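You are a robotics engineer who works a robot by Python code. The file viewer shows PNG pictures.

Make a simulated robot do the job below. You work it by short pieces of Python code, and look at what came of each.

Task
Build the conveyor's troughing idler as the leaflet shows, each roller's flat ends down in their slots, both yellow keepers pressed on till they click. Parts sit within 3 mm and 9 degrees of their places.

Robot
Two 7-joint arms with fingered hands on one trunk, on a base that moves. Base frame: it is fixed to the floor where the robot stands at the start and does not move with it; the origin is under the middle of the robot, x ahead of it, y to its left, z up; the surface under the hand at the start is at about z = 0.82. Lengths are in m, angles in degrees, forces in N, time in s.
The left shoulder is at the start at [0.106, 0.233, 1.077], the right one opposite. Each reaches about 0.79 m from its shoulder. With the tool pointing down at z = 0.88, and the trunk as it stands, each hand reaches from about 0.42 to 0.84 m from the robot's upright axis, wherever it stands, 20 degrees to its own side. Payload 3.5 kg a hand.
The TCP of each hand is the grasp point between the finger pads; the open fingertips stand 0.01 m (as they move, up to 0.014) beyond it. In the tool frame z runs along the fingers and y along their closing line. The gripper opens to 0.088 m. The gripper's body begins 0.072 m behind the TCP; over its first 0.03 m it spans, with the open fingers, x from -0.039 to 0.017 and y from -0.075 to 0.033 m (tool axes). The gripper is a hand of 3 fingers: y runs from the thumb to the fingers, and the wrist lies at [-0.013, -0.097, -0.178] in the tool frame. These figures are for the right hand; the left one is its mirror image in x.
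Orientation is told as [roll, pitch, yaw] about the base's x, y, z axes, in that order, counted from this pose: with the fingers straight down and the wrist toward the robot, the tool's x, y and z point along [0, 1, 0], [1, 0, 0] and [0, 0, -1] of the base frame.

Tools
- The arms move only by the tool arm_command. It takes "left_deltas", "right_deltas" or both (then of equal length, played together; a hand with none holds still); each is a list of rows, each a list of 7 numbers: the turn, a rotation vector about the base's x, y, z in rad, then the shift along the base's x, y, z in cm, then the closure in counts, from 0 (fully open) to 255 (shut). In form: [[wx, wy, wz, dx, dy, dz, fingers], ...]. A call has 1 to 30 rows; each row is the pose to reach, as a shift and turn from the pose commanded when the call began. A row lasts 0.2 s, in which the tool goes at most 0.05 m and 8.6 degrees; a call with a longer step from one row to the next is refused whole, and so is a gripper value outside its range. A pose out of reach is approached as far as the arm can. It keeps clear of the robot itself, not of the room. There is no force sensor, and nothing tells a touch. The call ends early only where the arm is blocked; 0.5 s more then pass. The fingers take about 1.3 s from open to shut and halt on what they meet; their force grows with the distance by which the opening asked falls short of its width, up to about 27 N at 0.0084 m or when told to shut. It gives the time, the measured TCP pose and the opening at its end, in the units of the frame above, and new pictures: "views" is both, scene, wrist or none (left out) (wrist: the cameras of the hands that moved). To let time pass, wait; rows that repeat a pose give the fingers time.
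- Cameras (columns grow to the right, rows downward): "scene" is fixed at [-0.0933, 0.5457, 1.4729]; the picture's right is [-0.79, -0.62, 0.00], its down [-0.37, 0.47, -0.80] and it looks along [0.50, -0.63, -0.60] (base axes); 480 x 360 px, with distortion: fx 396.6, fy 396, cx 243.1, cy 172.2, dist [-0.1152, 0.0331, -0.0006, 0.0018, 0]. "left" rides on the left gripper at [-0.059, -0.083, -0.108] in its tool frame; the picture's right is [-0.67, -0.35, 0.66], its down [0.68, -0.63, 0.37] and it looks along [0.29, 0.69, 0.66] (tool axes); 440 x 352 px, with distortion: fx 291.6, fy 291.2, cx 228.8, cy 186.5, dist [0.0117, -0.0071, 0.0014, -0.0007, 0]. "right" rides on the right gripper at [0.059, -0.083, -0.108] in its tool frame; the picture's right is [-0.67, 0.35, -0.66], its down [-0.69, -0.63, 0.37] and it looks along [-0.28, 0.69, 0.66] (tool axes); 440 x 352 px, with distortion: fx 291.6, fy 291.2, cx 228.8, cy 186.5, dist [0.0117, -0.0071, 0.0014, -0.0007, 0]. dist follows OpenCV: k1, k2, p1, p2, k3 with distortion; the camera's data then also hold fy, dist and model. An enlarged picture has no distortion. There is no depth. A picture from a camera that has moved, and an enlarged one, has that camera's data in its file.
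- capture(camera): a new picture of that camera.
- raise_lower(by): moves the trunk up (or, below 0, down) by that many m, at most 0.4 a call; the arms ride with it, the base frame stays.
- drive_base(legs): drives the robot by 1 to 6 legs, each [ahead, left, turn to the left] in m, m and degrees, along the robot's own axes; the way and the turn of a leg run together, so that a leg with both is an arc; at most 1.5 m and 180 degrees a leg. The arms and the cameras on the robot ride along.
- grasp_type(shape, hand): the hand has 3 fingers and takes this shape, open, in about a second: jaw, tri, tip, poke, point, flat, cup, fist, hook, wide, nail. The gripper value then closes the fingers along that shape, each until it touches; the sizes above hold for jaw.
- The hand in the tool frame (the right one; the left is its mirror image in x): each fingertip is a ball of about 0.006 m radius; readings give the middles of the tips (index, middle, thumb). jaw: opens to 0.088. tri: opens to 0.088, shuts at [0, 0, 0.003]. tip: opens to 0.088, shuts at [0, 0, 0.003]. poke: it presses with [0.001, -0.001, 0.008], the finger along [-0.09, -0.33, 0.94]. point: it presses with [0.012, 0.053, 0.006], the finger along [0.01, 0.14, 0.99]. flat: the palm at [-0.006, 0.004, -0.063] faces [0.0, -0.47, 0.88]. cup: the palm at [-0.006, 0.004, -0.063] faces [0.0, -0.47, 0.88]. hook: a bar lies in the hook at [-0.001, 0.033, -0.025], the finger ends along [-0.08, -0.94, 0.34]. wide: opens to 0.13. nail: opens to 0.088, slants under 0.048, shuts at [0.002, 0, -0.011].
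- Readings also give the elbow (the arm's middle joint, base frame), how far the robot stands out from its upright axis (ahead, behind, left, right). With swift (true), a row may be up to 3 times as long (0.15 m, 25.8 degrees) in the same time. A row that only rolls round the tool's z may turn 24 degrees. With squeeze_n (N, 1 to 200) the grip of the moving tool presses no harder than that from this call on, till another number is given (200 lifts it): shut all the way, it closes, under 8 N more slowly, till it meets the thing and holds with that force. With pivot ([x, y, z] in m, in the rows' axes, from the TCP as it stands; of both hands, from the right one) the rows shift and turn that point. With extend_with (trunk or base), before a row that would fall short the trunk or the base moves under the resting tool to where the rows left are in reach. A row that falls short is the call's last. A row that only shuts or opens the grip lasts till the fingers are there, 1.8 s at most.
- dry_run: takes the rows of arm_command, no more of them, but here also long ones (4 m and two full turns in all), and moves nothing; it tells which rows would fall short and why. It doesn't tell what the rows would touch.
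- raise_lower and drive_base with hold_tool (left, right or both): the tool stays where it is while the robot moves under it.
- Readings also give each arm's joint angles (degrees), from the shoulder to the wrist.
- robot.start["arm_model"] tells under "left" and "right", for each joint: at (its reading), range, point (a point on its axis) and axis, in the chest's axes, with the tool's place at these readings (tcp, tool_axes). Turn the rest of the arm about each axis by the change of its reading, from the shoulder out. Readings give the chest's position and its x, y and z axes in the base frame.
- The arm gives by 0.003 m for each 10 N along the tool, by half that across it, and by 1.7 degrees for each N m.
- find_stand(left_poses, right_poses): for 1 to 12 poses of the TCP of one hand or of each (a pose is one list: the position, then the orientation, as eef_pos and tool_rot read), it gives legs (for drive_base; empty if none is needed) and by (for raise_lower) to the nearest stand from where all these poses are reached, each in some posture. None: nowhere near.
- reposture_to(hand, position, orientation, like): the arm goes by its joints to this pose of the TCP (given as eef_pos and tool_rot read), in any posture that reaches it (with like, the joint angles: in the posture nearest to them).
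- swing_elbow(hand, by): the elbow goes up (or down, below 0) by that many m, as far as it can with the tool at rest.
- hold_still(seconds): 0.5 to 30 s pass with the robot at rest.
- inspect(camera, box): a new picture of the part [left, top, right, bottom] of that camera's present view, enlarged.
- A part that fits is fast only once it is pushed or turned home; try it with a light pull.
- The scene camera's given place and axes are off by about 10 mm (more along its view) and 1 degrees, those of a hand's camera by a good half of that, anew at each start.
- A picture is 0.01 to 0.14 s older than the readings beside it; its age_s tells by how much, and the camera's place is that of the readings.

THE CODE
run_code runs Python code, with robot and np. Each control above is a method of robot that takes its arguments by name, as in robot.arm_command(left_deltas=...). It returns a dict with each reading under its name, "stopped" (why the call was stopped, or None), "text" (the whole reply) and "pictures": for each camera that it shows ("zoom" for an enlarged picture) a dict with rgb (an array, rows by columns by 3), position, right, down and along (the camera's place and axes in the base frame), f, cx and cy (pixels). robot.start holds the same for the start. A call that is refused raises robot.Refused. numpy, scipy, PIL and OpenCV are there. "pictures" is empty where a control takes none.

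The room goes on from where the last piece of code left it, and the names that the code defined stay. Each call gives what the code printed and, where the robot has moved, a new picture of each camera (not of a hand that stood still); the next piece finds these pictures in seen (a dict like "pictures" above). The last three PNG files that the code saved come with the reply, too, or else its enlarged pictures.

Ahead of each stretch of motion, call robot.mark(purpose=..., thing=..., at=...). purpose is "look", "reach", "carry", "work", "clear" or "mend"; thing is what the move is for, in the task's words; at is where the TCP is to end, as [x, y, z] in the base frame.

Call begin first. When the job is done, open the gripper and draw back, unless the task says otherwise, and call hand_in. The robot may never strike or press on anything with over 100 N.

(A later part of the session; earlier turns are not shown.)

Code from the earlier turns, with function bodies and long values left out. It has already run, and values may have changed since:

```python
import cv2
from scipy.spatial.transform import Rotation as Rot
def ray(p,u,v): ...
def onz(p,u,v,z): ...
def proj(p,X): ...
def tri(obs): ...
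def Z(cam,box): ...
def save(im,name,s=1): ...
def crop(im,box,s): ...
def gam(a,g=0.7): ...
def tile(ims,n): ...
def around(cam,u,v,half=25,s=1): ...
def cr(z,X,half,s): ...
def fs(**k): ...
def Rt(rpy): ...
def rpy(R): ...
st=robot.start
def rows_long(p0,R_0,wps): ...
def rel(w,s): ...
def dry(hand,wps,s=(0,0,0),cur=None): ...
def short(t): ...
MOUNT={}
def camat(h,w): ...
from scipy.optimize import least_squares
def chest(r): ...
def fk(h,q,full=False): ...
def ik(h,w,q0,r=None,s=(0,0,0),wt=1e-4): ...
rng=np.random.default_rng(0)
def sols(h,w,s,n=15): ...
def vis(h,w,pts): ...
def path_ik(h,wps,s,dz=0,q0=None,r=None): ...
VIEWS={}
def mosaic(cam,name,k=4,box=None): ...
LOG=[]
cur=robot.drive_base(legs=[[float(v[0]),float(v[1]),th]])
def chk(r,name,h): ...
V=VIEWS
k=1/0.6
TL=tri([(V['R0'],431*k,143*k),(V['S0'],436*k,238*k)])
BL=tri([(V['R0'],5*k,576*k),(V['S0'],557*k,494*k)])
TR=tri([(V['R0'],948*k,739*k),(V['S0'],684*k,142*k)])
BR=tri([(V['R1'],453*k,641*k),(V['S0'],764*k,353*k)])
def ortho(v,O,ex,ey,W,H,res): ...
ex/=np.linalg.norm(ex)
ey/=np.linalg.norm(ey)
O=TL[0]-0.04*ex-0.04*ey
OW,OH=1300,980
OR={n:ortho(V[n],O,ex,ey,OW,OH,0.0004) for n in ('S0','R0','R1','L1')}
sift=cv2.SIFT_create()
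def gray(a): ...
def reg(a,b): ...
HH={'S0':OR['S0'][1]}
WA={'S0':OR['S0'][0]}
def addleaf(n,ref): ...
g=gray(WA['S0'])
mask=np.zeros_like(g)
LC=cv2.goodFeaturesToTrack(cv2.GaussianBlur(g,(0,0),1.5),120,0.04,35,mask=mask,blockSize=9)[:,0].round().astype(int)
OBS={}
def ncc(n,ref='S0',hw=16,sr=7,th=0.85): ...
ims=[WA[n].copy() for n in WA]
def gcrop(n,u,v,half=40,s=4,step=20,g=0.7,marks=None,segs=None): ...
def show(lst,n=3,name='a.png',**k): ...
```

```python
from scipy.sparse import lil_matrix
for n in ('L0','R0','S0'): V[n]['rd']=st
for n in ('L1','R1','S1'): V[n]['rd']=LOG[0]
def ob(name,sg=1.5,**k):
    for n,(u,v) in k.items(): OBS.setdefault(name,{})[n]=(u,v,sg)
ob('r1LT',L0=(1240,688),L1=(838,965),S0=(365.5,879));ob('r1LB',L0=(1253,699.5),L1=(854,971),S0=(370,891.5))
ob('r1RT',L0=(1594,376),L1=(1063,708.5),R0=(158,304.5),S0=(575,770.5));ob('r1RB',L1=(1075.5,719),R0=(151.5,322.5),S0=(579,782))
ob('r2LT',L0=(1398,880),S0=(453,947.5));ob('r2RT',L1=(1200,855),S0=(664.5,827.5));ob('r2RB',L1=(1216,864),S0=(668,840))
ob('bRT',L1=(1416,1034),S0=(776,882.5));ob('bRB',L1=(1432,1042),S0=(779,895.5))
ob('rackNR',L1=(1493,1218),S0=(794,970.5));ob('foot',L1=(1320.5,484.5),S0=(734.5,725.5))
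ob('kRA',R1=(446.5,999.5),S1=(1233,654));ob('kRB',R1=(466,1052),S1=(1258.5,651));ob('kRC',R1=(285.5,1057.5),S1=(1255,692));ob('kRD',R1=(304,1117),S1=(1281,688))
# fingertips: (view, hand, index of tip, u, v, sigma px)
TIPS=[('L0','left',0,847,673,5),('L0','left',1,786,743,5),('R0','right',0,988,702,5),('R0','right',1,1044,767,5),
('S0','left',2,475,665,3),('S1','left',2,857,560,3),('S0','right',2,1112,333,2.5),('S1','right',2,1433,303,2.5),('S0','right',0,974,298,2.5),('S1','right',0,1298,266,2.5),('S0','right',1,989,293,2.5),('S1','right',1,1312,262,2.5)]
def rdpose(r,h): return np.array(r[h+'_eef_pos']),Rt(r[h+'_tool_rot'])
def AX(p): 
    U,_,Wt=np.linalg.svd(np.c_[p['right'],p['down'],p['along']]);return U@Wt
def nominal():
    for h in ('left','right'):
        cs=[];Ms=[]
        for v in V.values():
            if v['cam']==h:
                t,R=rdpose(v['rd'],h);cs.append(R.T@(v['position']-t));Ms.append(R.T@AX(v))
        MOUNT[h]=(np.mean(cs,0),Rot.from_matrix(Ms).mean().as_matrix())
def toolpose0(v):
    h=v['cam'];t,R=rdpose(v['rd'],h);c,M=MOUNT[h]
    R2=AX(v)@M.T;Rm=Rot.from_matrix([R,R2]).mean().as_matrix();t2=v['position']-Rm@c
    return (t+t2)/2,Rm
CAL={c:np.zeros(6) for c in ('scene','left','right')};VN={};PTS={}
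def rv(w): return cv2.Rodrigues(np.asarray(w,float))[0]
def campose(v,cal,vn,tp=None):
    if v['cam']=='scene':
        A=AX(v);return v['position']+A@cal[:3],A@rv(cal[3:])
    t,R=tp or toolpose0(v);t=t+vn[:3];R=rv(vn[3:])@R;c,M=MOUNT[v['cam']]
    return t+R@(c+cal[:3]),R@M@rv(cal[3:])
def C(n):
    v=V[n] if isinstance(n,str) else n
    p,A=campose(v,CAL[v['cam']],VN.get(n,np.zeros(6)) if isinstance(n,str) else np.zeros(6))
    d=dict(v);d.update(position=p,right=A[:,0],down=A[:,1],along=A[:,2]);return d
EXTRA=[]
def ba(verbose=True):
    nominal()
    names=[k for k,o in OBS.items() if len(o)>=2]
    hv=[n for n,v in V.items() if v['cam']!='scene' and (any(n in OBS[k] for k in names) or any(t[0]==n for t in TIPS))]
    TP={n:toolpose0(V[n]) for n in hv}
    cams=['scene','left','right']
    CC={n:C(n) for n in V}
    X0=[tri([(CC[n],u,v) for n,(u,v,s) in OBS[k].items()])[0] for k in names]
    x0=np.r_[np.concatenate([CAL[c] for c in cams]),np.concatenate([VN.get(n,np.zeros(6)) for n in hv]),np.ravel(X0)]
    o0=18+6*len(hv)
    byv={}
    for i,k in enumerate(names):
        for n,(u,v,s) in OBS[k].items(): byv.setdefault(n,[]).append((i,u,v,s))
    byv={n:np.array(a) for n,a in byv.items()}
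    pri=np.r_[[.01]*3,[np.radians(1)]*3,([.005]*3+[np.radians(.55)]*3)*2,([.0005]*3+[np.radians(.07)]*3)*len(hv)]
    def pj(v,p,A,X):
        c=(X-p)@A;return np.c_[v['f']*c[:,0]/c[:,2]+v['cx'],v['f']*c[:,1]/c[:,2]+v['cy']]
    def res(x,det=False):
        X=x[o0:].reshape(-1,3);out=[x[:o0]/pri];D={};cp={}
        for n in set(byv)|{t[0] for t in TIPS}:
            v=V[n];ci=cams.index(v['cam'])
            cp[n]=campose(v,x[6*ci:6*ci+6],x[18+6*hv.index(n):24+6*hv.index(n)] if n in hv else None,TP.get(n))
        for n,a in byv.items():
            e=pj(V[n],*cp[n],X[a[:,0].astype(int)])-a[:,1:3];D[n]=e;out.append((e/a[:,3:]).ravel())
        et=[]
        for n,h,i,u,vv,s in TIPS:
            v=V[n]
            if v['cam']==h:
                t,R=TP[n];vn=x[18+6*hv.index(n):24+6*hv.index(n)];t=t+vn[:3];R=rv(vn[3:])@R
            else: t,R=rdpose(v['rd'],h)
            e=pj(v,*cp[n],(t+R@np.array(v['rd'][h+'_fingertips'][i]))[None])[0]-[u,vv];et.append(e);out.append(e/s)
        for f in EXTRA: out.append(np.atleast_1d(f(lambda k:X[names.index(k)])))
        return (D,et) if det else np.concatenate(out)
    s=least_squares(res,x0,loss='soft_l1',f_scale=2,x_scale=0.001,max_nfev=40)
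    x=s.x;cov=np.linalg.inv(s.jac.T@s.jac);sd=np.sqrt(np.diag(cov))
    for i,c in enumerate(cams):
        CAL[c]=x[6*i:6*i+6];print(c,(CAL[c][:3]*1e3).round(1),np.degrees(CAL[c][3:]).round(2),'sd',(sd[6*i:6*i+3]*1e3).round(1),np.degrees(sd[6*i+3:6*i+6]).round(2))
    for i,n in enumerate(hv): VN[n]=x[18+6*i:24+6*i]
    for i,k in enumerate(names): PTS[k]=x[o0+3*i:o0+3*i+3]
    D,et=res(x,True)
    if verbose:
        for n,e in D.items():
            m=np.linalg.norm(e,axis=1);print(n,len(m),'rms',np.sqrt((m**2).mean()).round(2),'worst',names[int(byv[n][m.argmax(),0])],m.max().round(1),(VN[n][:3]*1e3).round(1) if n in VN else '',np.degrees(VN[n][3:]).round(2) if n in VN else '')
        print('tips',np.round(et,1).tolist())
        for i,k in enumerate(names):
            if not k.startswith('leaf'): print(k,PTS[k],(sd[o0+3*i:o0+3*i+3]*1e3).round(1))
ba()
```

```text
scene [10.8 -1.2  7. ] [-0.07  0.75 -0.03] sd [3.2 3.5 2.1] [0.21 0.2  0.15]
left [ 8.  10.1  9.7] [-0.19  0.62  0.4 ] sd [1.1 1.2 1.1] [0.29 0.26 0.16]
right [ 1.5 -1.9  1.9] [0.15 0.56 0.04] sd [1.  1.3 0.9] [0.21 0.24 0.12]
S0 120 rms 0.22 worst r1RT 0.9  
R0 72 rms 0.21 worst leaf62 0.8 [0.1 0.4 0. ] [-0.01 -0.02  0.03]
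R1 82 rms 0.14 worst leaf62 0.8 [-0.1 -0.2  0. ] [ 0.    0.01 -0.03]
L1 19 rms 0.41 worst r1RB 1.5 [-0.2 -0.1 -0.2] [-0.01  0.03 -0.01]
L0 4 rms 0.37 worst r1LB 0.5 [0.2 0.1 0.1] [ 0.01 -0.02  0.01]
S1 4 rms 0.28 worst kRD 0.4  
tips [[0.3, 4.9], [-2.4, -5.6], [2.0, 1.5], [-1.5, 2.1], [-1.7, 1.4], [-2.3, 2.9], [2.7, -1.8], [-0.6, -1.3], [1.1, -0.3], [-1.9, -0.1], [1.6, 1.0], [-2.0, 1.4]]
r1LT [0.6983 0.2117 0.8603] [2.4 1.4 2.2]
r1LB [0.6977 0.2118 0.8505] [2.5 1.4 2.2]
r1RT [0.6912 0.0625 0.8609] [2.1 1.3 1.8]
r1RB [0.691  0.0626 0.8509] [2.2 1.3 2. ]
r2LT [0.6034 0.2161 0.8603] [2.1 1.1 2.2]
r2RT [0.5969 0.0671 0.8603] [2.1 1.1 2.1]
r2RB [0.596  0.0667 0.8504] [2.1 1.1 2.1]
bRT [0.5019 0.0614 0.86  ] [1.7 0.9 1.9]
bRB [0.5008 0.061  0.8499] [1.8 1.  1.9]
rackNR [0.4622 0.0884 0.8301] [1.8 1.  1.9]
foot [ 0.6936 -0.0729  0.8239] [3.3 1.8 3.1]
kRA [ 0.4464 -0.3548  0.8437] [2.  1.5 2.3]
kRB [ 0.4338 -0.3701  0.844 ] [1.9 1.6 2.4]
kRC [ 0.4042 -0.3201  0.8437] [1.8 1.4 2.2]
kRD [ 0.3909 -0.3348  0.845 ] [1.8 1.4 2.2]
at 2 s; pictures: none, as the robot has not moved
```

```python
def unit(a): a=np.array(a,float);return a/np.linalg.norm(a)
def circle(c,ax,r,n=48):
    ax=unit(ax);a=unit(np.cross(ax,[0.3,0.1,1]));b=np.cross(ax,a);t=np.linspace(0,2*np.pi,n)
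    return c+r*(np.outer(np.cos(t),a)+np.outer(np.sin(t),b))
def rollersegs(cam,c,ax,roll=0,r=0.025,Lb=0.124,Ls=0.150,fw=0.0098,fh=0.010,Lc=0.128):
    ax=unit(ax);S=[circle(c+s*ax*Lb/2,ax,r) for s in(-1,1)]
    d=cam['position']-c;d=d-ax*(d@ax);D=np.linalg.norm(d);d/=D;e=np.cross(ax,d)
    for s in (-1,1):
        p=c+r*(r/D*d+s*np.sqrt(1-(r/D)**2)*e);S.append(np.array([p-ax*Lb/2,p+ax*Lb/2]))
    up=unit(np.array([0,0,1.])-ax*ax[2]);up=rv(ax*np.radians(roll))@up;sd=np.cross(ax,up)
    for s in(-1,1):
        q=[c+s*ax*Ls/2+a*fw/2*sd+b*fh/2*up for a,b in[(-1,-1),(-1,1),(1,1),(1,-1),(-1,-1)]];S.append(np.array(q))
        for p in q[:4]: S.append(np.array([p,p-s*ax*(Ls-Lc)/2]))
    return [proj(cam,x) for x in S]
bLT=onz(C('L0'),1590,1176,PTS['bRT'][2]);print(bLT,np.linalg.norm(bLT-PTS['bRT']))
def fromT(a,b):
    ax=unit(a-b);sd=np.cross(ax,[0,0,1]);return (a+b)/2+0.0049*sd-[0,0,0.005],ax
RB=fromT(bLT,PTS['bRT']);RR2=fromT(PTS['r2LT'],PTS['r2RT']);RR1=fromT(PTS['r1LT'],PTS['r1RT']);print(RB,RR2,RR1)
def ov(n,u,v,half,s): 
    c=C(n);return gcrop(n,u,v,half=half,s=s,step=100,segs=sum([rollersegs(c,*R) for R in(RB,RR2,RR1)],[]))
save(ov('L1',1140,1040,360,1.6),'a.png');save(ov('L0',1480,800,450,1.3),'b.png');save(ov('S0',570,870,230,2.5),'c.png')
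```

```text
[0.5091 0.2306 0.86  ] 0.16935719589235723
(array([0.5104, 0.1458, 0.855 ]), array([0.0426, 0.9991, 0.    ])) (array([0.605 , 0.1414, 0.8553]), array([ 0.0434,  0.9991, -0.0001])) (array([0.6996, 0.1369, 0.8556]), array([ 0.0473,  0.9989, -0.0046]))
at 2 s; pictures: a.png, b.png, c.png
```

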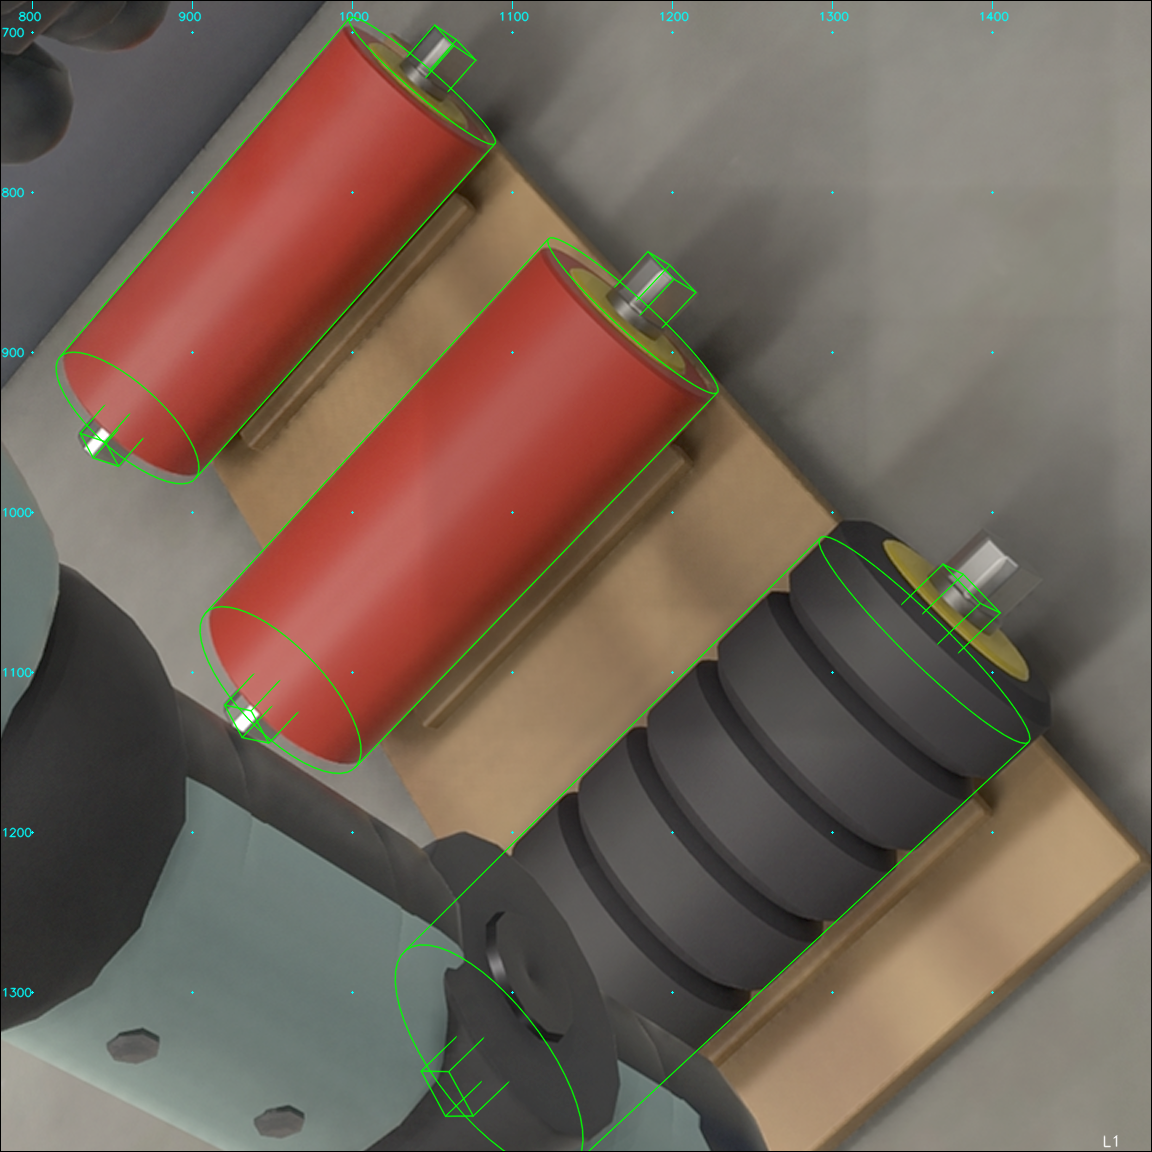

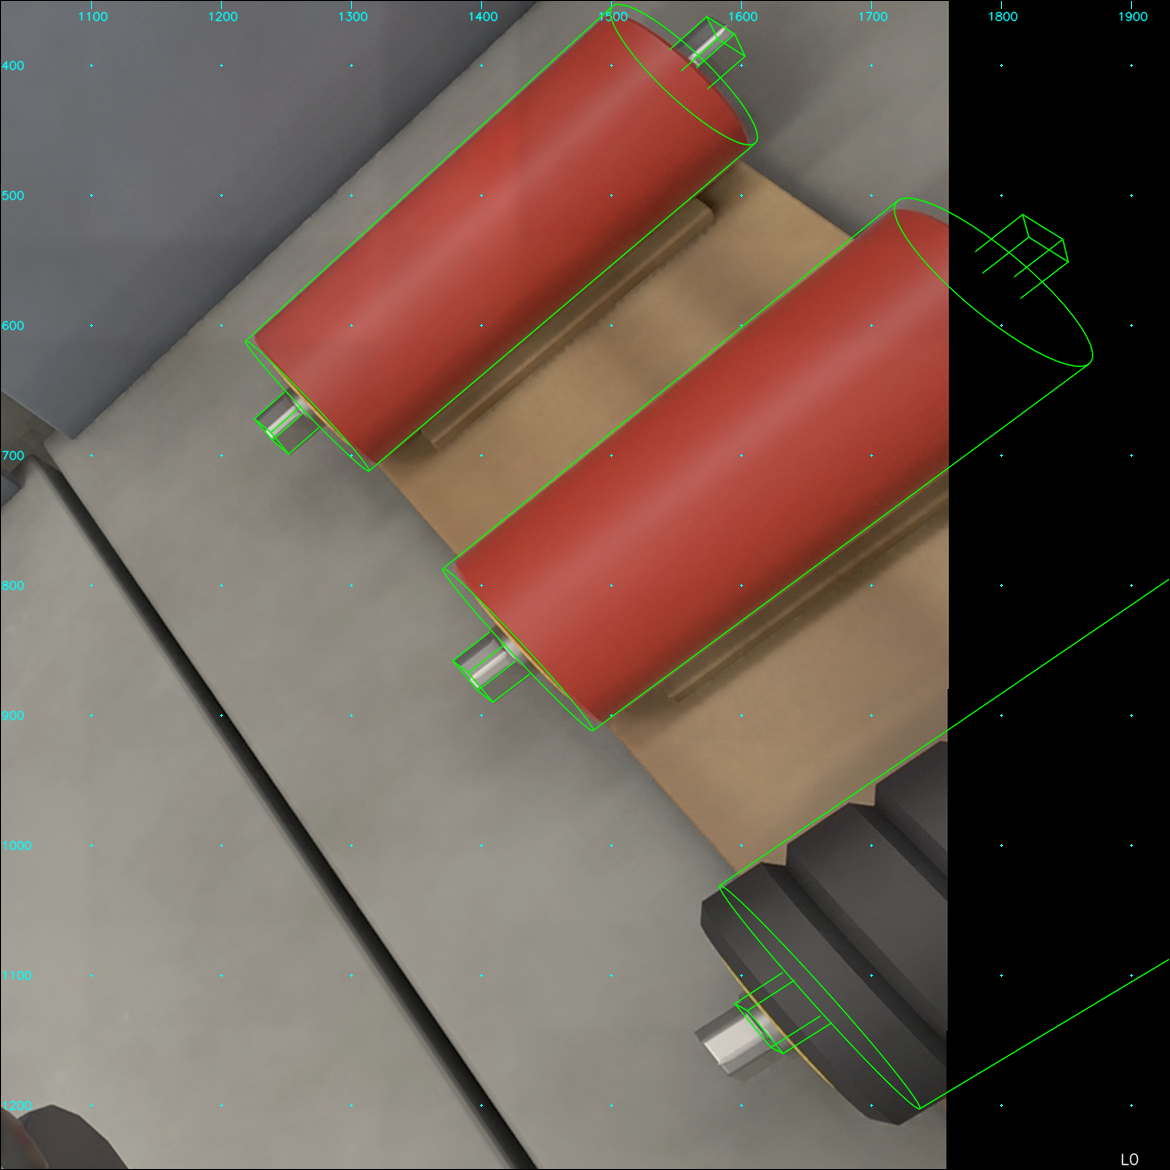

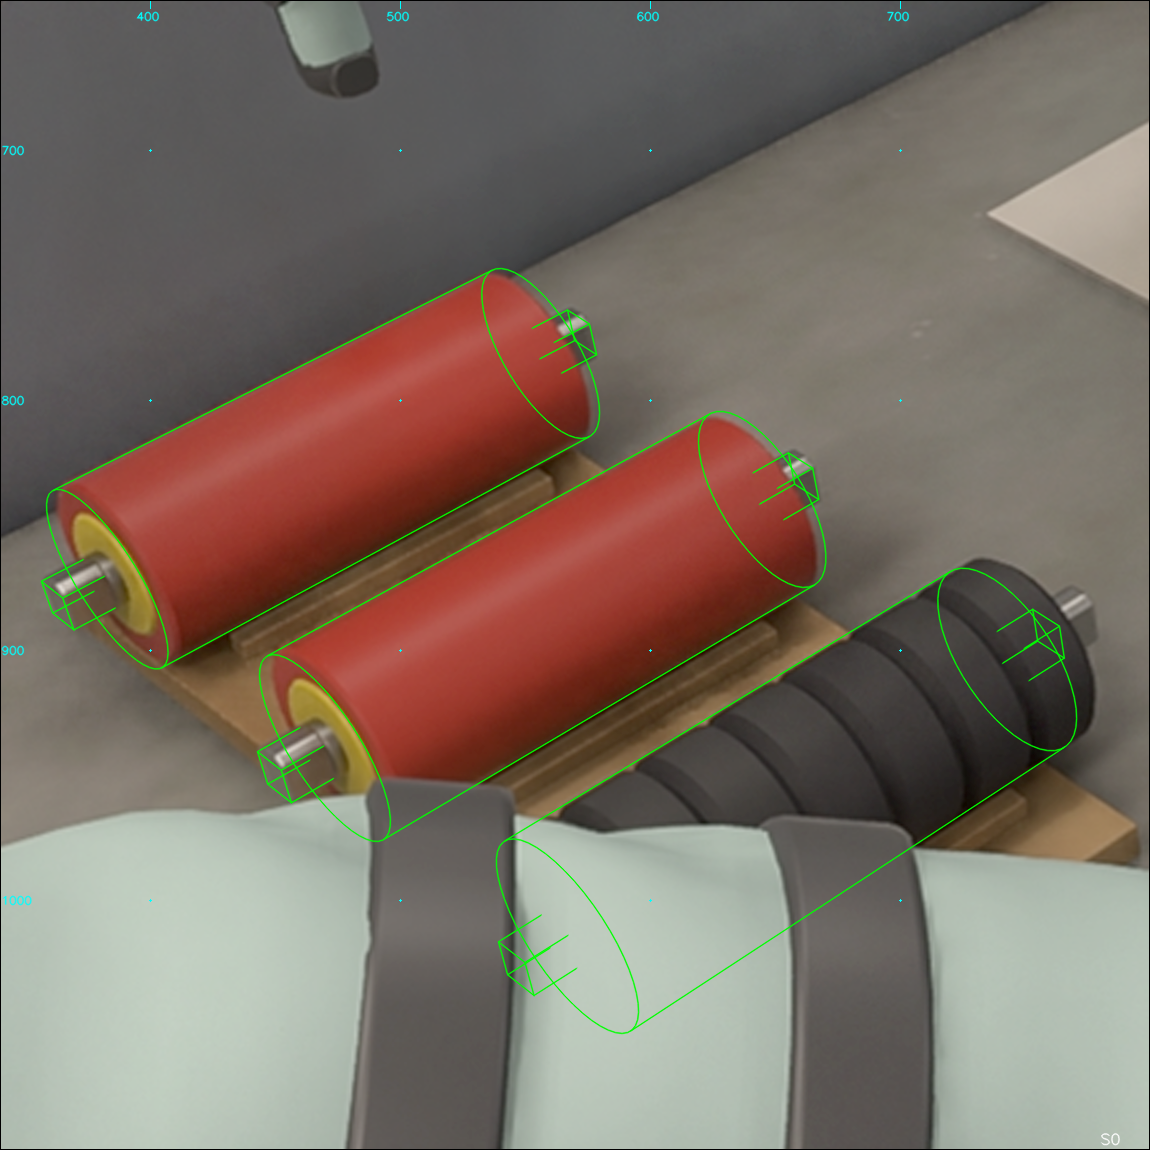

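```python
show([('S1',1502,703),('S1',1015,1120),('S1',925,1060),('S1',1450,570),('S1',1320,700),('S1',1360,710),('S0',1150,825),('S0',1195,840),('S0',1005,885)],3,half=50,s=4,g=0.55)
for u,v in [(1502,703),(1015,1126),(910,1062)]: print(onz(C('S1'),u,v,0.828))
```

```text
[ 0.2639 -0.4431  0.828 ]
[0.283  0.0997 0.828 ]
[0.3591 0.0996 0.828 ]
at 2 s; pictures: a.png
```

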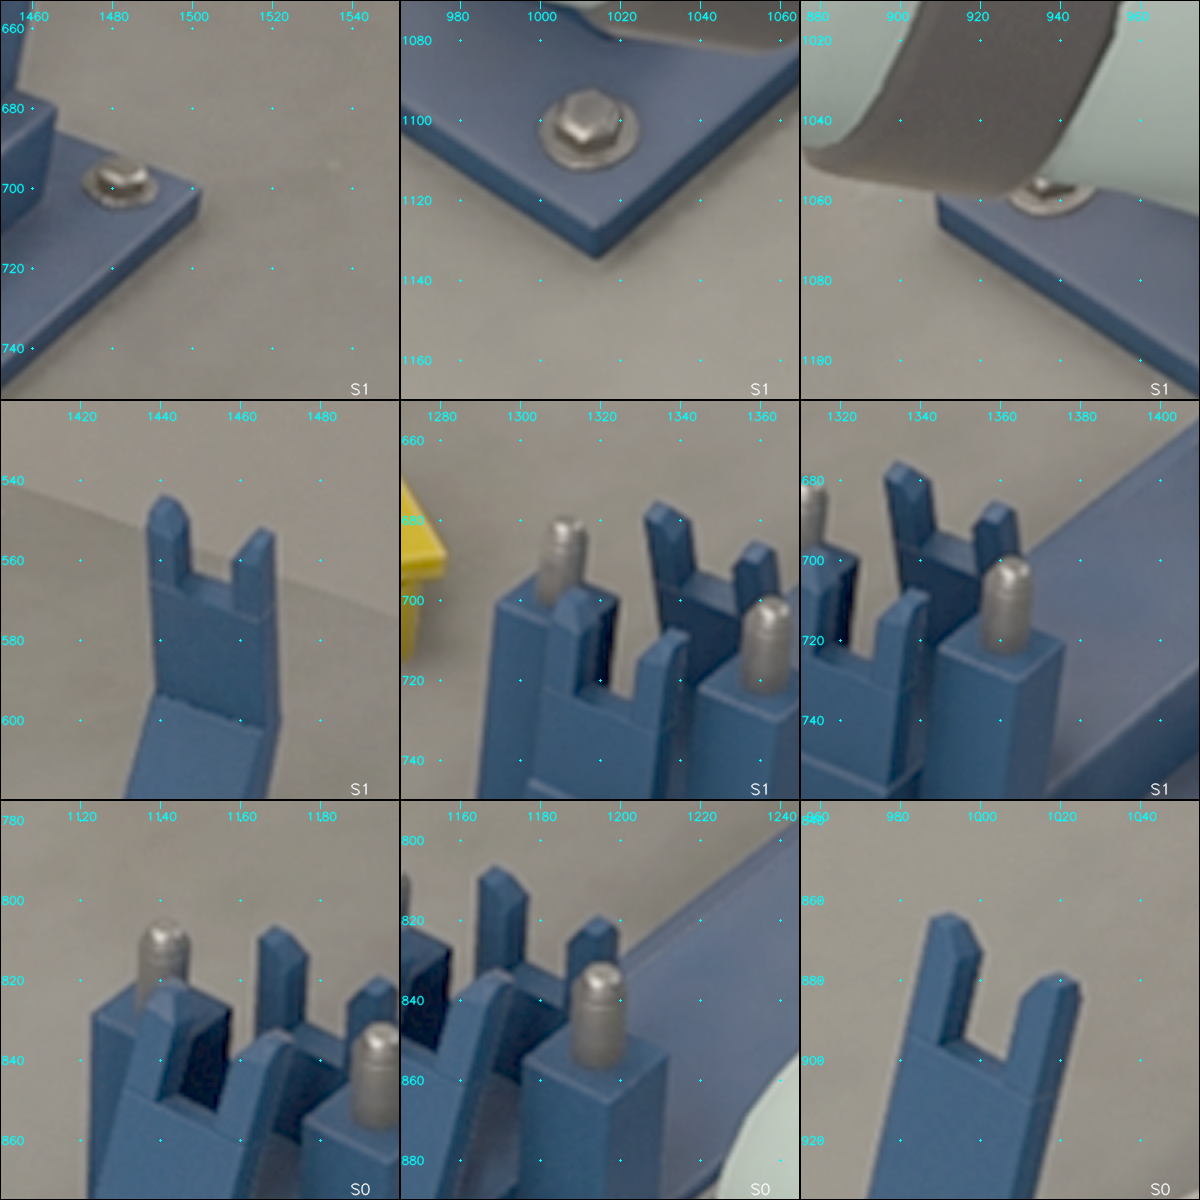

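```python
S0c=C('S0')
for z in (0.90,0.905,0.91):
    print(z,[onz(S0c,u,v,z) for u,v in [(1311,680.5),(1362,700.5),(1140.5,806.5),(1195,832)]])
for z in (0.94,0.95,0.96):
    print(z,[onz(S0c,u,v,z) for u,v in [(1453,567),(999.5,899)]])
def dryc(h,wps): return dry(h,wps,cur=cur)
W=[[0.51,0.145,0.93,0,0,-2.5],[0.51,0.145,0.855,0,0,-2.5],[0.51,0.145,0.98,0,0,-2.5],[0.31,-0.17,0.98,0,0,-2],[0.31,-0.17,0.89,0,0,-2],[0.31,-0.17,0.98,0,0,-2],[0.605,0.14,0.95,0,0,-2.5],[0.605,0.14,0.855,0,0,-2.5],[0.605,0.14,0.98,0,0,-2.5],[0.315,-0.04,1.0,25,0,-2],[0.315,-0.01,0.925,25,0,-2]]
print(dryc('left',W))
W2=[[0.70,0.137,0.93,0,0,-2.5],[0.70,0.137,0.855,0,0,-2.5],[0.70,0.137,0.95,0,0,-2.5],[0.45,-0.05,1.02,0,0,-2.5],[0.305,-0.30,1.0,-25,0,-2],[0.305,-0.34,0.925,-25,0,-2]]
print(dryc('left',W2))
print(dryc('right',[[0.22,-0.48,1.15,52,38,-12]]))
print(vis('right',[0.22,-0.48,1.15,52,38,-12],np.array([[0.32,0.06,0.96],[0.315,-0.08,0.9],[0.31,-0.26,0.9],[0.30,-0.41,0.96]])))
```

```text
0.9 [array([ 0.3373, -0.2788,  0.9   ]), array([ 0.2977, -0.2785,  0.9   ]), array([ 0.3435, -0.0927,  0.9   ]), array([ 0.3033, -0.0923,  0.9   ])]
0.905 [array([ 0.3335, -0.2717,  0.905 ]), array([ 0.2943, -0.2714,  0.905 ]), array([ 0.3396, -0.0872,  0.905 ]), array([ 0.2998, -0.0868,  0.905 ])]
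0.91 [array([ 0.3297, -0.2646,  0.91  ]), array([ 0.2908, -0.2642,  0.91  ]), array([ 0.3357, -0.0817,  0.91  ]), array([ 0.2963, -0.0813,  0.91  ])]
0.94 [array([ 0.3067, -0.4129,  0.94  ]), array([0.3224, 0.0613, 0.94  ])]
0.95 [array([ 0.299, -0.395,  0.95 ]), array([0.3145, 0.0703, 0.95  ])]
0.96 [array([ 0.2914, -0.3771,  0.96  ]), array([0.3065, 0.0792, 0.96  ])]
every row is in reach
left fingertips at the last pose, as now bent (base frame): [[0.362, -0.016, 0.923], [0.363, -0.003, 0.928], [0.263, -0.008, 0.926]]
every row is in reach
left fingertips at the last pose, as now bent (base frame): [[0.352, -0.348, 0.927], [0.353, -0.335, 0.92], [0.253, -0.339, 0.926]]
every row is in reach
right fingertips at the last pose, as now bent (base frame): [[0.259, -0.484, 1.123], [0.251, -0.49, 1.113], [0.18, -0.471, 1.181]]
(array([-48.5478,  43.2075,  79.4152,   3.3035]), array([[-33.5478, 192.1688],
       [ 58.2075, 196.3522],
       [145.5848, 192.5111],
       [221.6965, 183.074 ]]))
at 2 s; pictures: scene
```

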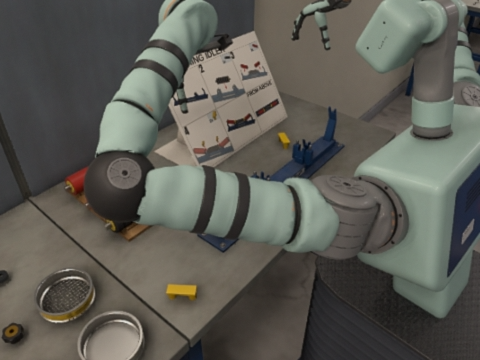

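```python
from scipy.interpolate import PchipInterpolator, CubicSpline
CMD={h:rdpose(cur,h) for h in('left','right')};GR={'left':0,'right':0}
def topose(w): return (np.array(w[0],float),w[1]) if len(w)==2 else (np.array(w[:3],float),Rt(w[3:6]))
def path(h,wps,grip=None,vmax=0.04,wmax=7.0,n=None,gwin=(0,1),nmin=2):
    p0,R_0=CMD[h];P=[np.zeros(6)]
    for w in wps:
        p,R=topose(w);P.append(np.r_[Rot.from_matrix(R@R_0.T).as_rotvec(),p-p0])
    P=np.array(P)
    seg=np.maximum(np.linalg.norm(np.diff(P[:,3:],axis=0),axis=1)/vmax,np.degrees(np.linalg.norm(np.diff(P[:,:3],axis=0),axis=1))/wmax)+1e-6
    s=np.r_[0,np.cumsum(seg)];f=PchipInterpolator(s,P,axis=0)
    ss=np.linspace(0,s[-1],400);Q=f(ss)
    d=np.maximum(np.linalg.norm(np.diff(Q[:,3:],axis=0),axis=1)/vmax,np.degrees(np.linalg.norm(np.diff(Q[:,:3],axis=0),axis=1))/wmax)+1e-9
    a=np.r_[0,np.cumsum(d)]
    N=n or max(nmin,int(np.ceil(a[-1]*1.35)))
    tt=np.linspace(0,1,401);vel=np.minimum(1,np.minimum(tt,1-tt)/0.25);u=np.r_[0,np.cumsum((vel[1:]+vel[:-1])/2)];u/=u[-1]
    t=np.arange(1,N+1)/N;Q=f(np.interp(np.interp(t,tt,u)*a[-1],a,ss));Q[-1]=P[-1]
    g0=GR[h];g1=g0 if grip is None else grip
    g=g0+(g1-g0)*np.clip((t-gwin[0])/(gwin[1]-gwin[0]),0,1)
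    return [list(map(float,np.r_[q[:3],q[3:]*100,gg])) for q,gg in zip(Q,g)]
def run(left=None,right=None,quiet=False,**k):
    global cur
    a={}
    if left and right:
        n=max(len(left),len(right));left=left+[left[-1]]*(n-len(left));right=right+[right[-1]]*(n-len(right))
    if left:a['left_deltas']=left
    if right:a['right_deltas']=right
    r=robot.arm_command(**a,**k);cur={**cur,**r};LOG.append(cur)
    for h,rows in(('left',left),('right',right)):
        if rows:
            q=np.array(rows[-1]);CMD[h]=(CMD[h][0]+q[3:6]/100,rv(q[:3])@CMD[h][1]);GR[h]=q[6]
            t,R=rdpose(cur,h)
            print(h,'pos',t,'rot',cur[h+'_tool_rot'],'gap',cur[h+'_finger_gap'],'meas-cmd mm',((t-CMD[h][0])*1e3).round(1),'deg',np.degrees(Rot.from_matrix(R@CMD[h][1].T).as_rotvec()).round(2),'q',cur[h+'_joint angles'])
    print('time',r['time'],'stopped',r['stopped'])
    if r['stopped'] or 'short' in r['text']: print(r['text'])
    return r
def dr(**k): return robot.dry_run(**{a+'_deltas':b for a,b in k.items()})['text']
def cnt(gap): return float(np.clip(255*(1-gap/0.088),0,255))
def snap(cam,name,**k):
    v=mosaic(cam,name,**k);v['rd']=cur;return v
FPT=np.array([[0.32,0.066,0.955],[0.315,-0.08,0.9],[0.31,-0.26,0.9],[0.30,-0.405,0.955]])
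for w in [[0.20,-0.46,1.19,55,42,-8],[0.20,-0.46,1.17,58,42,-8],[0.21,-0.47,1.17,60,40,-8],[0.21,-0.47,1.15,62,40,-6]]:
    print(w,short(dryc('right',[w])),vis('right',w,FPT)[1].round().tolist(),ik('right',w,np.array(cur['right_joint angles']),r=cur)[0].round())
```

```text
[0.2, -0.46, 1.19, 55, 42, -8] ok [[20.0, 170.0], [100.0, 174.0], [181.0, 170.0], [253.0, 163.0]] [ 132.  119.  -82.  105.  -71.  118. -151.]
[0.2, -0.46, 1.17, 58, 42, -8] ok [[21.0, 180.0], [101.0, 181.0], [181.0, 174.0], [253.0, 161.0]] [ 133.  122.  -86.  109.  -68.  111. -149.]
[0.21, -0.47, 1.17, 60, 40, -8] ok [[25.0, 197.0], [102.0, 197.0], [180.0, 189.0], [249.0, 177.0]] [ 133.  123.  -88.  107.  -67.  109. -150.]
[0.21, -0.47, 1.15, 62, 40, -6] ok [[25.0, 193.0], [101.0, 194.0], [179.0, 186.0], [249.0, 174.0]] [ 133.  125.  -92.  109.  -65.  105. -152.]
at 2 s; pictures: scene
```

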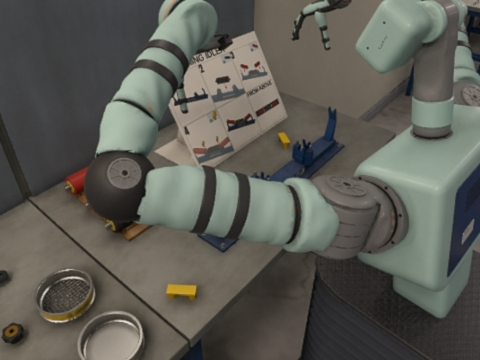

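```python
c=[]
for i in range(15000):
    w=[rng.uniform(0.14,0.3),rng.uniform(-0.53,-0.44),rng.uniform(1.08,1.22),rng.uniform(40,65),rng.uniform(25,55),rng.uniform(-25,10)]
    d,uv=vis('right',w,FPT)
    c.append((min(d.min(),5),w))
c.sort(key=lambda a:-a[0]+0.02*(a[1][3]+a[1][4]))
q0=np.array(cur['right_joint angles']);n=0
for sc,w in c[:120]:
    q,e,el=ik('right',w,q0,r=cur)
    if e<0.003:
        print(round(sc),np.round(w,2),q.round(0),vis('right',w,FPT)[1].round().astype(int).tolist());n+=1
        if n>12:break
```

```text
5 [ 0.15 -0.45  1.1  50.48 28.18  7.56] [ 156.  135. -109.  122.  -78.  116. -172.] [[22, 65], [102, 102], [189, 124], [274, 129]]
5 [ 0.14 -0.47  1.11 57.19 27.29  3.5 ] [ 141.  139.  -99.  119.  -70.  111. -172.] [[27, 116], [102, 138], [181, 146], [256, 137]]
5 [ 0.15 -0.45  1.18 50.12 37.54  0.97] [ 135.  123.  -81.  111.  -73.  125. -164.] [[29, 93], [110, 116], [193, 129], [270, 131]]
5 [ 0.14 -0.47  1.18 50.72 38.93  2.58] [ 153.  124.  -98.  107.  -84.  137. -172.] [[24, 80], [104, 103], [185, 116], [258, 118]]
5 [ 0.17 -0.49  1.15 54.65 35.02  3.8 ] [ 166.  128. -115.  107.  -85.  130. -172.] [[21, 107], [97, 128], [175, 140], [245, 141]]
5 [ 0.15 -0.47  1.09 58.18 31.61  6.28] [ 143.  136. -104.  120.  -71.  111. -172.] [[26, 96], [102, 118], [184, 127], [262, 118]]
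5 [ 0.15 -0.45  1.11 56.7  33.44  5.88] [ 137.  132.  -96.  120.  -67.  109. -168.] [[32, 95], [110, 118], [195, 129], [277, 125]]
5 [ 0.15 -0.44  1.11 60.19 31.75 -4.36] [ 144.  141.  -97.  126.  -69.  105. -153.] [[21, 154], [101, 162], [185, 156], [262, 133]]
5 [ 0.17 -0.45  1.12 52.41 40.04  9.6 ] [ 150.  123. -108.  113.  -75.  122. -172.] [[23, 49], [107, 82], [194, 104], [278, 114]]
5 [ 0.15 -0.47  1.2  52.13 40.37 -7.11] [ 137.  124.  -79.  107.  -77.  130. -157.] [[21, 135], [100, 143], [180, 142], [251, 132]]
5 [ 0.15 -0.45  1.17 54.42 38.2  -5.74] [ 138.  128.  -84.  114.  -71.  119. -154.] [[21, 140], [101, 149], [184, 147], [258, 136]]
5 [ 0.14 -0.45  1.1  60.26 32.4   2.93] [ 140.  139. -100.  123.  -68.  107. -165.] [[29, 118], [106, 133], [188, 135], [267, 119]]
5 [  0.15  -0.52   1.2   63.41  28.31 -19.52] [ 148.  137.  -85.  108.  -80.  118. -148.] [[20, 267], [93, 257], [163, 235], [217, 207]]
at 2 s; pictures: none, as the robot has not moved
```

```python
cB,aB=RB;yawB=-np.degrees(np.arctan2(aB[0],aB[1]))
gB=cB-0.0018*aB
WR=[0.16,-0.47,1.18,54,39,-5]
rr=path('right',[WR]);ll=path('left',[[gB[0]-0.005,gB[1]-0.005,0.99,0,0,yawB],[gB[0],gB[1],0.925,0,0,yawB]],grip=cnt(0.072),n=len(rr))
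print(len(rr),dr(left=ll,right=rr))
if 'every row' in dr(left=ll,right=rr):
    robot.mark(purpose='reach',thing='black centre roller',at=[float(gB[0]),float(gB[1]),0.854])
    run(ll,rr)
```

```text
13 every row is in reach
left fingertips at the last pose, as now bent (base frame): [[0.557, 0.136, 0.925], [0.559, 0.15, 0.924], [0.458, 0.146, 0.926]]
right fingertips at the last pose, as now bent (base frame): [[0.199, -0.469, 1.153], [0.192, -0.476, 1.143], [0.12, -0.466, 1.212]]
left pos [0.509  0.1424 0.9276] rot [0.0, 0.1, -2.3] gap 0.0739 meas-cmd mm [-1.3 -1.6  2.6] deg [0.   0.1  0.14] q [68.6, 86.8, -45.9, 113.7, 90.1, -82.7, 78.6]
right pos [ 0.1573 -0.4679  1.1814] rot [54.0, 39.0, -5.1] gap 0.0877 meas-cmd mm [-2.7  2.1  1.4] deg [ 0.   0.  -0.1] q [113.7, 127.7, -65.9, 108.8, -65.9, 119.4, -161.9]
time 5.7 stopped None
at 6 s; pictures: scene, right, left
```

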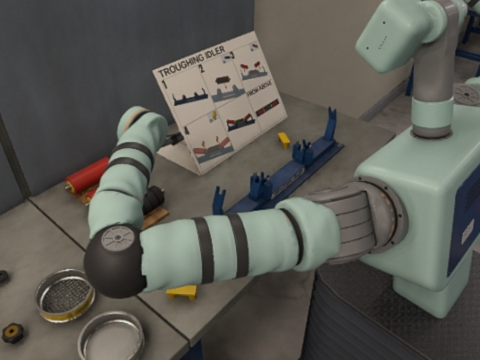

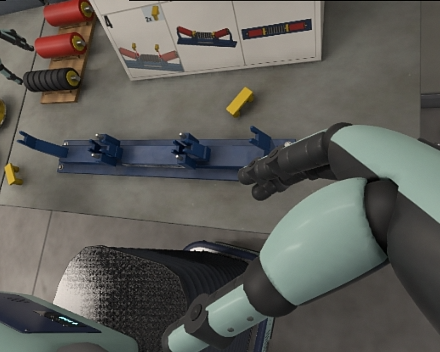

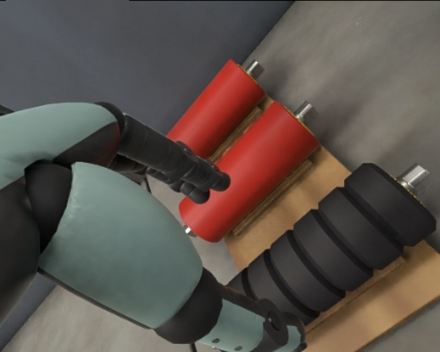

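```python
r=robot.capture(camera='left');print(r['text'])
snap('right','R2',k=6,box=[0,0,330,200]);snap('left','L2',box=[160,40,440,352]);snap('scene','S2',k=6,box=[200,95,350,225])
save(crop(V['R2'],(0,0,2000,1200),0.7),'a.png');save(V['L2'],'b.png',0.6);save(crop(V['S2'],(1330,700,2350,1560),1),'c.png')
chk(cur,'L2','left');chk(cur,'R2','right');print(MOUNT)
```

```text
taken
left [-0.0575 -0.0852 -0.1092] [-0.0325 -0.0915  0.041 ]
right [ 0.0598 -0.0835 -0.1091] [ 0.0842 -0.1039  0.1002]
{'left': (array([-0.0592, -0.0847, -0.1082]), array([[-0.6699,  0.6851,  0.286 ],
       [-0.3487, -0.6304,  0.6935],
       [ 0.6554,  0.3649,  0.6613]])), 'right': (array([ 0.0593, -0.0836, -0.1079]), array([[-0.6698, -0.6859, -0.2843],
       [ 0.349 , -0.6288,  0.6948],
       [-0.6554,  0.3662,  0.6606]]))}
at 6 s; pictures: a.png, b.png, c.png
```

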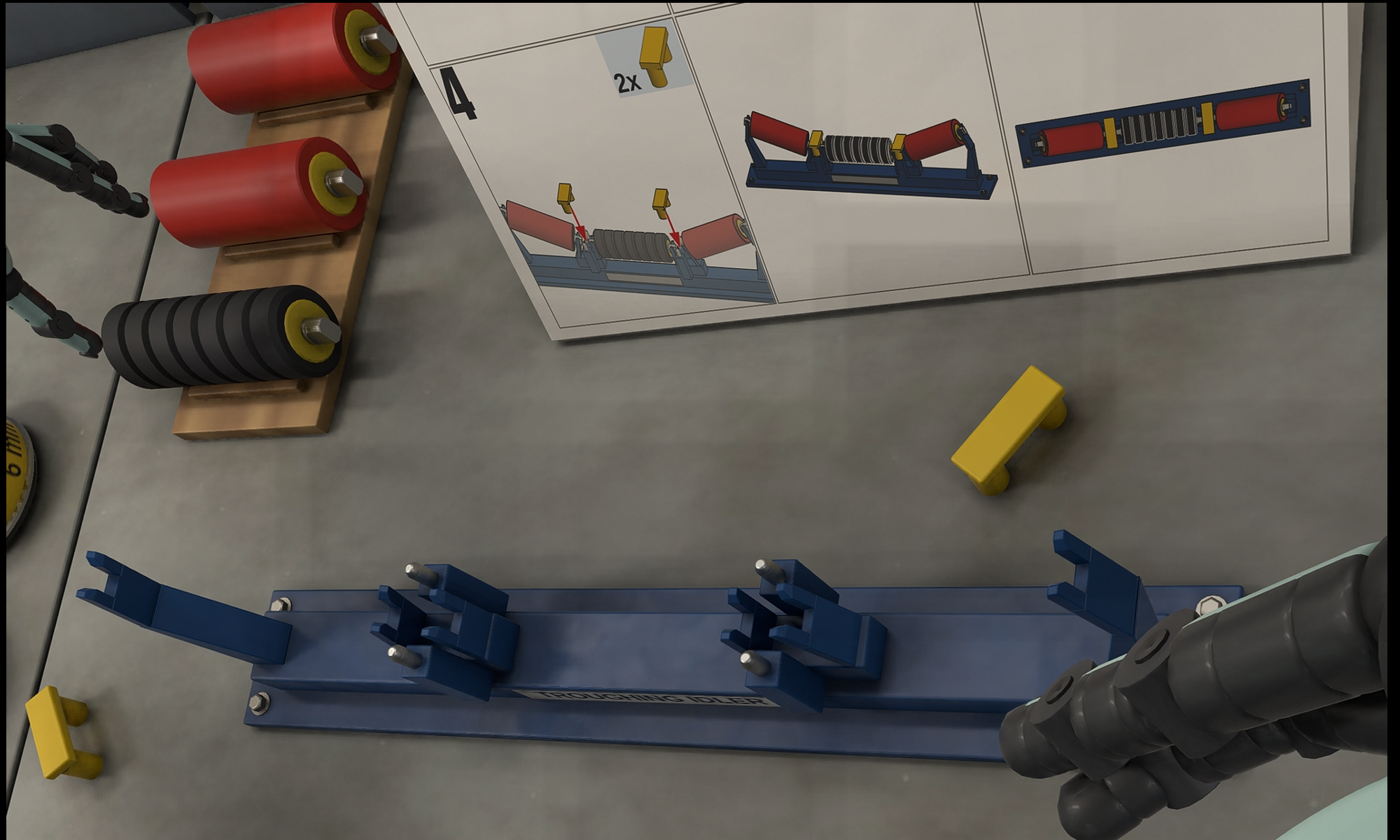

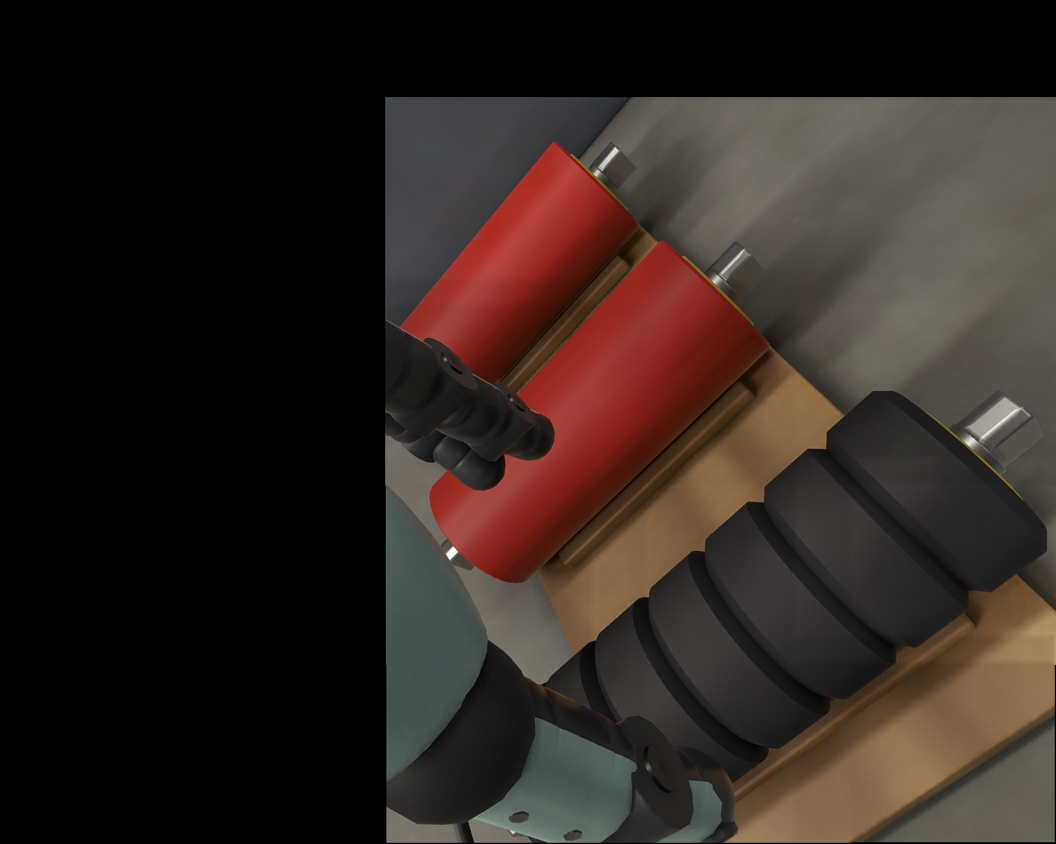

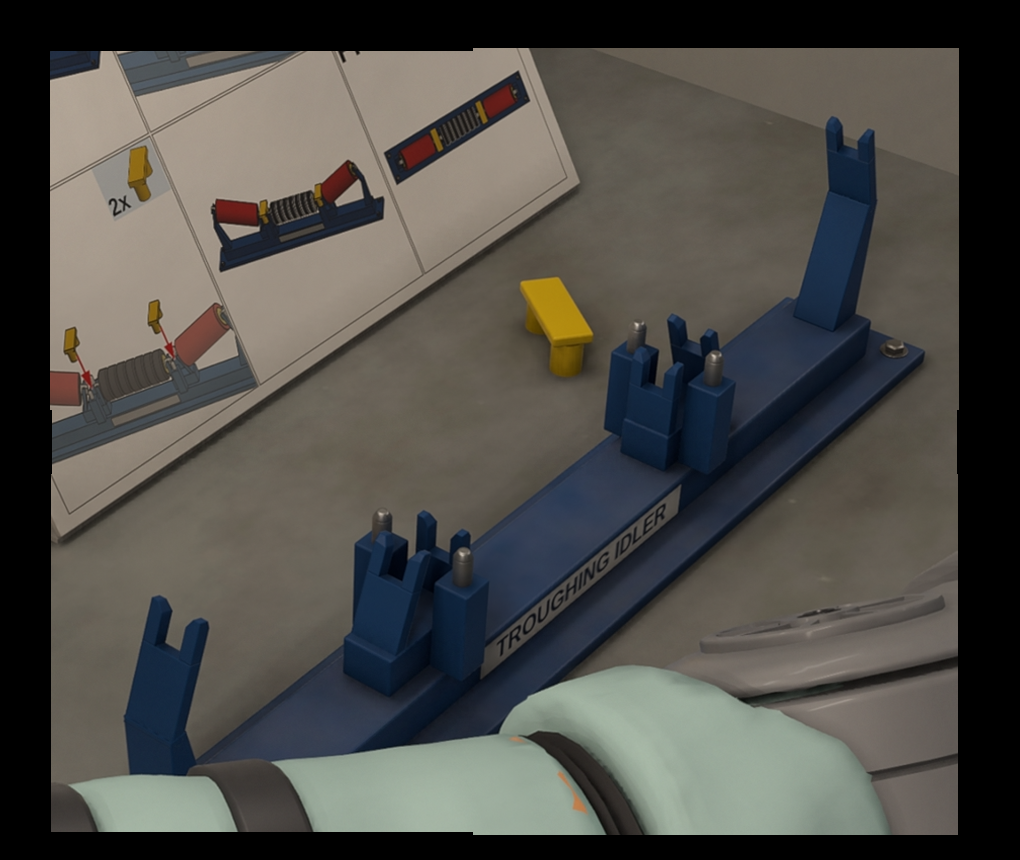

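```python
show([('R2',150,835),('R2',590,875),('R2',1090,880),('R2',1545,830)],2,'a.png',half=80,s=4,g=0.5)
show([('S2',1510,1335),('S2',1750,1255),('S2',2005,1065),('S2',2180,855)],2,'b.png',half=70,s=4.5,g=0.5)
show([('R2',540,60),('R2',495,262),('R2',458,472),('R2',462,610),('L2',1025,275),('L2',1230,445),('L2',1675,710),('L2',760,920),('R2',1475,545),('R2',1385,665),('R2',205,292),('R2',130,492),('L2',885,728),('L2',803,778),('R2',368,1008),('R2',75,1050)],4,'c.png',half=80,s=2.2,g=0.6)
```

```text
at 6 s; pictures: a.png, b.png, c.png
```

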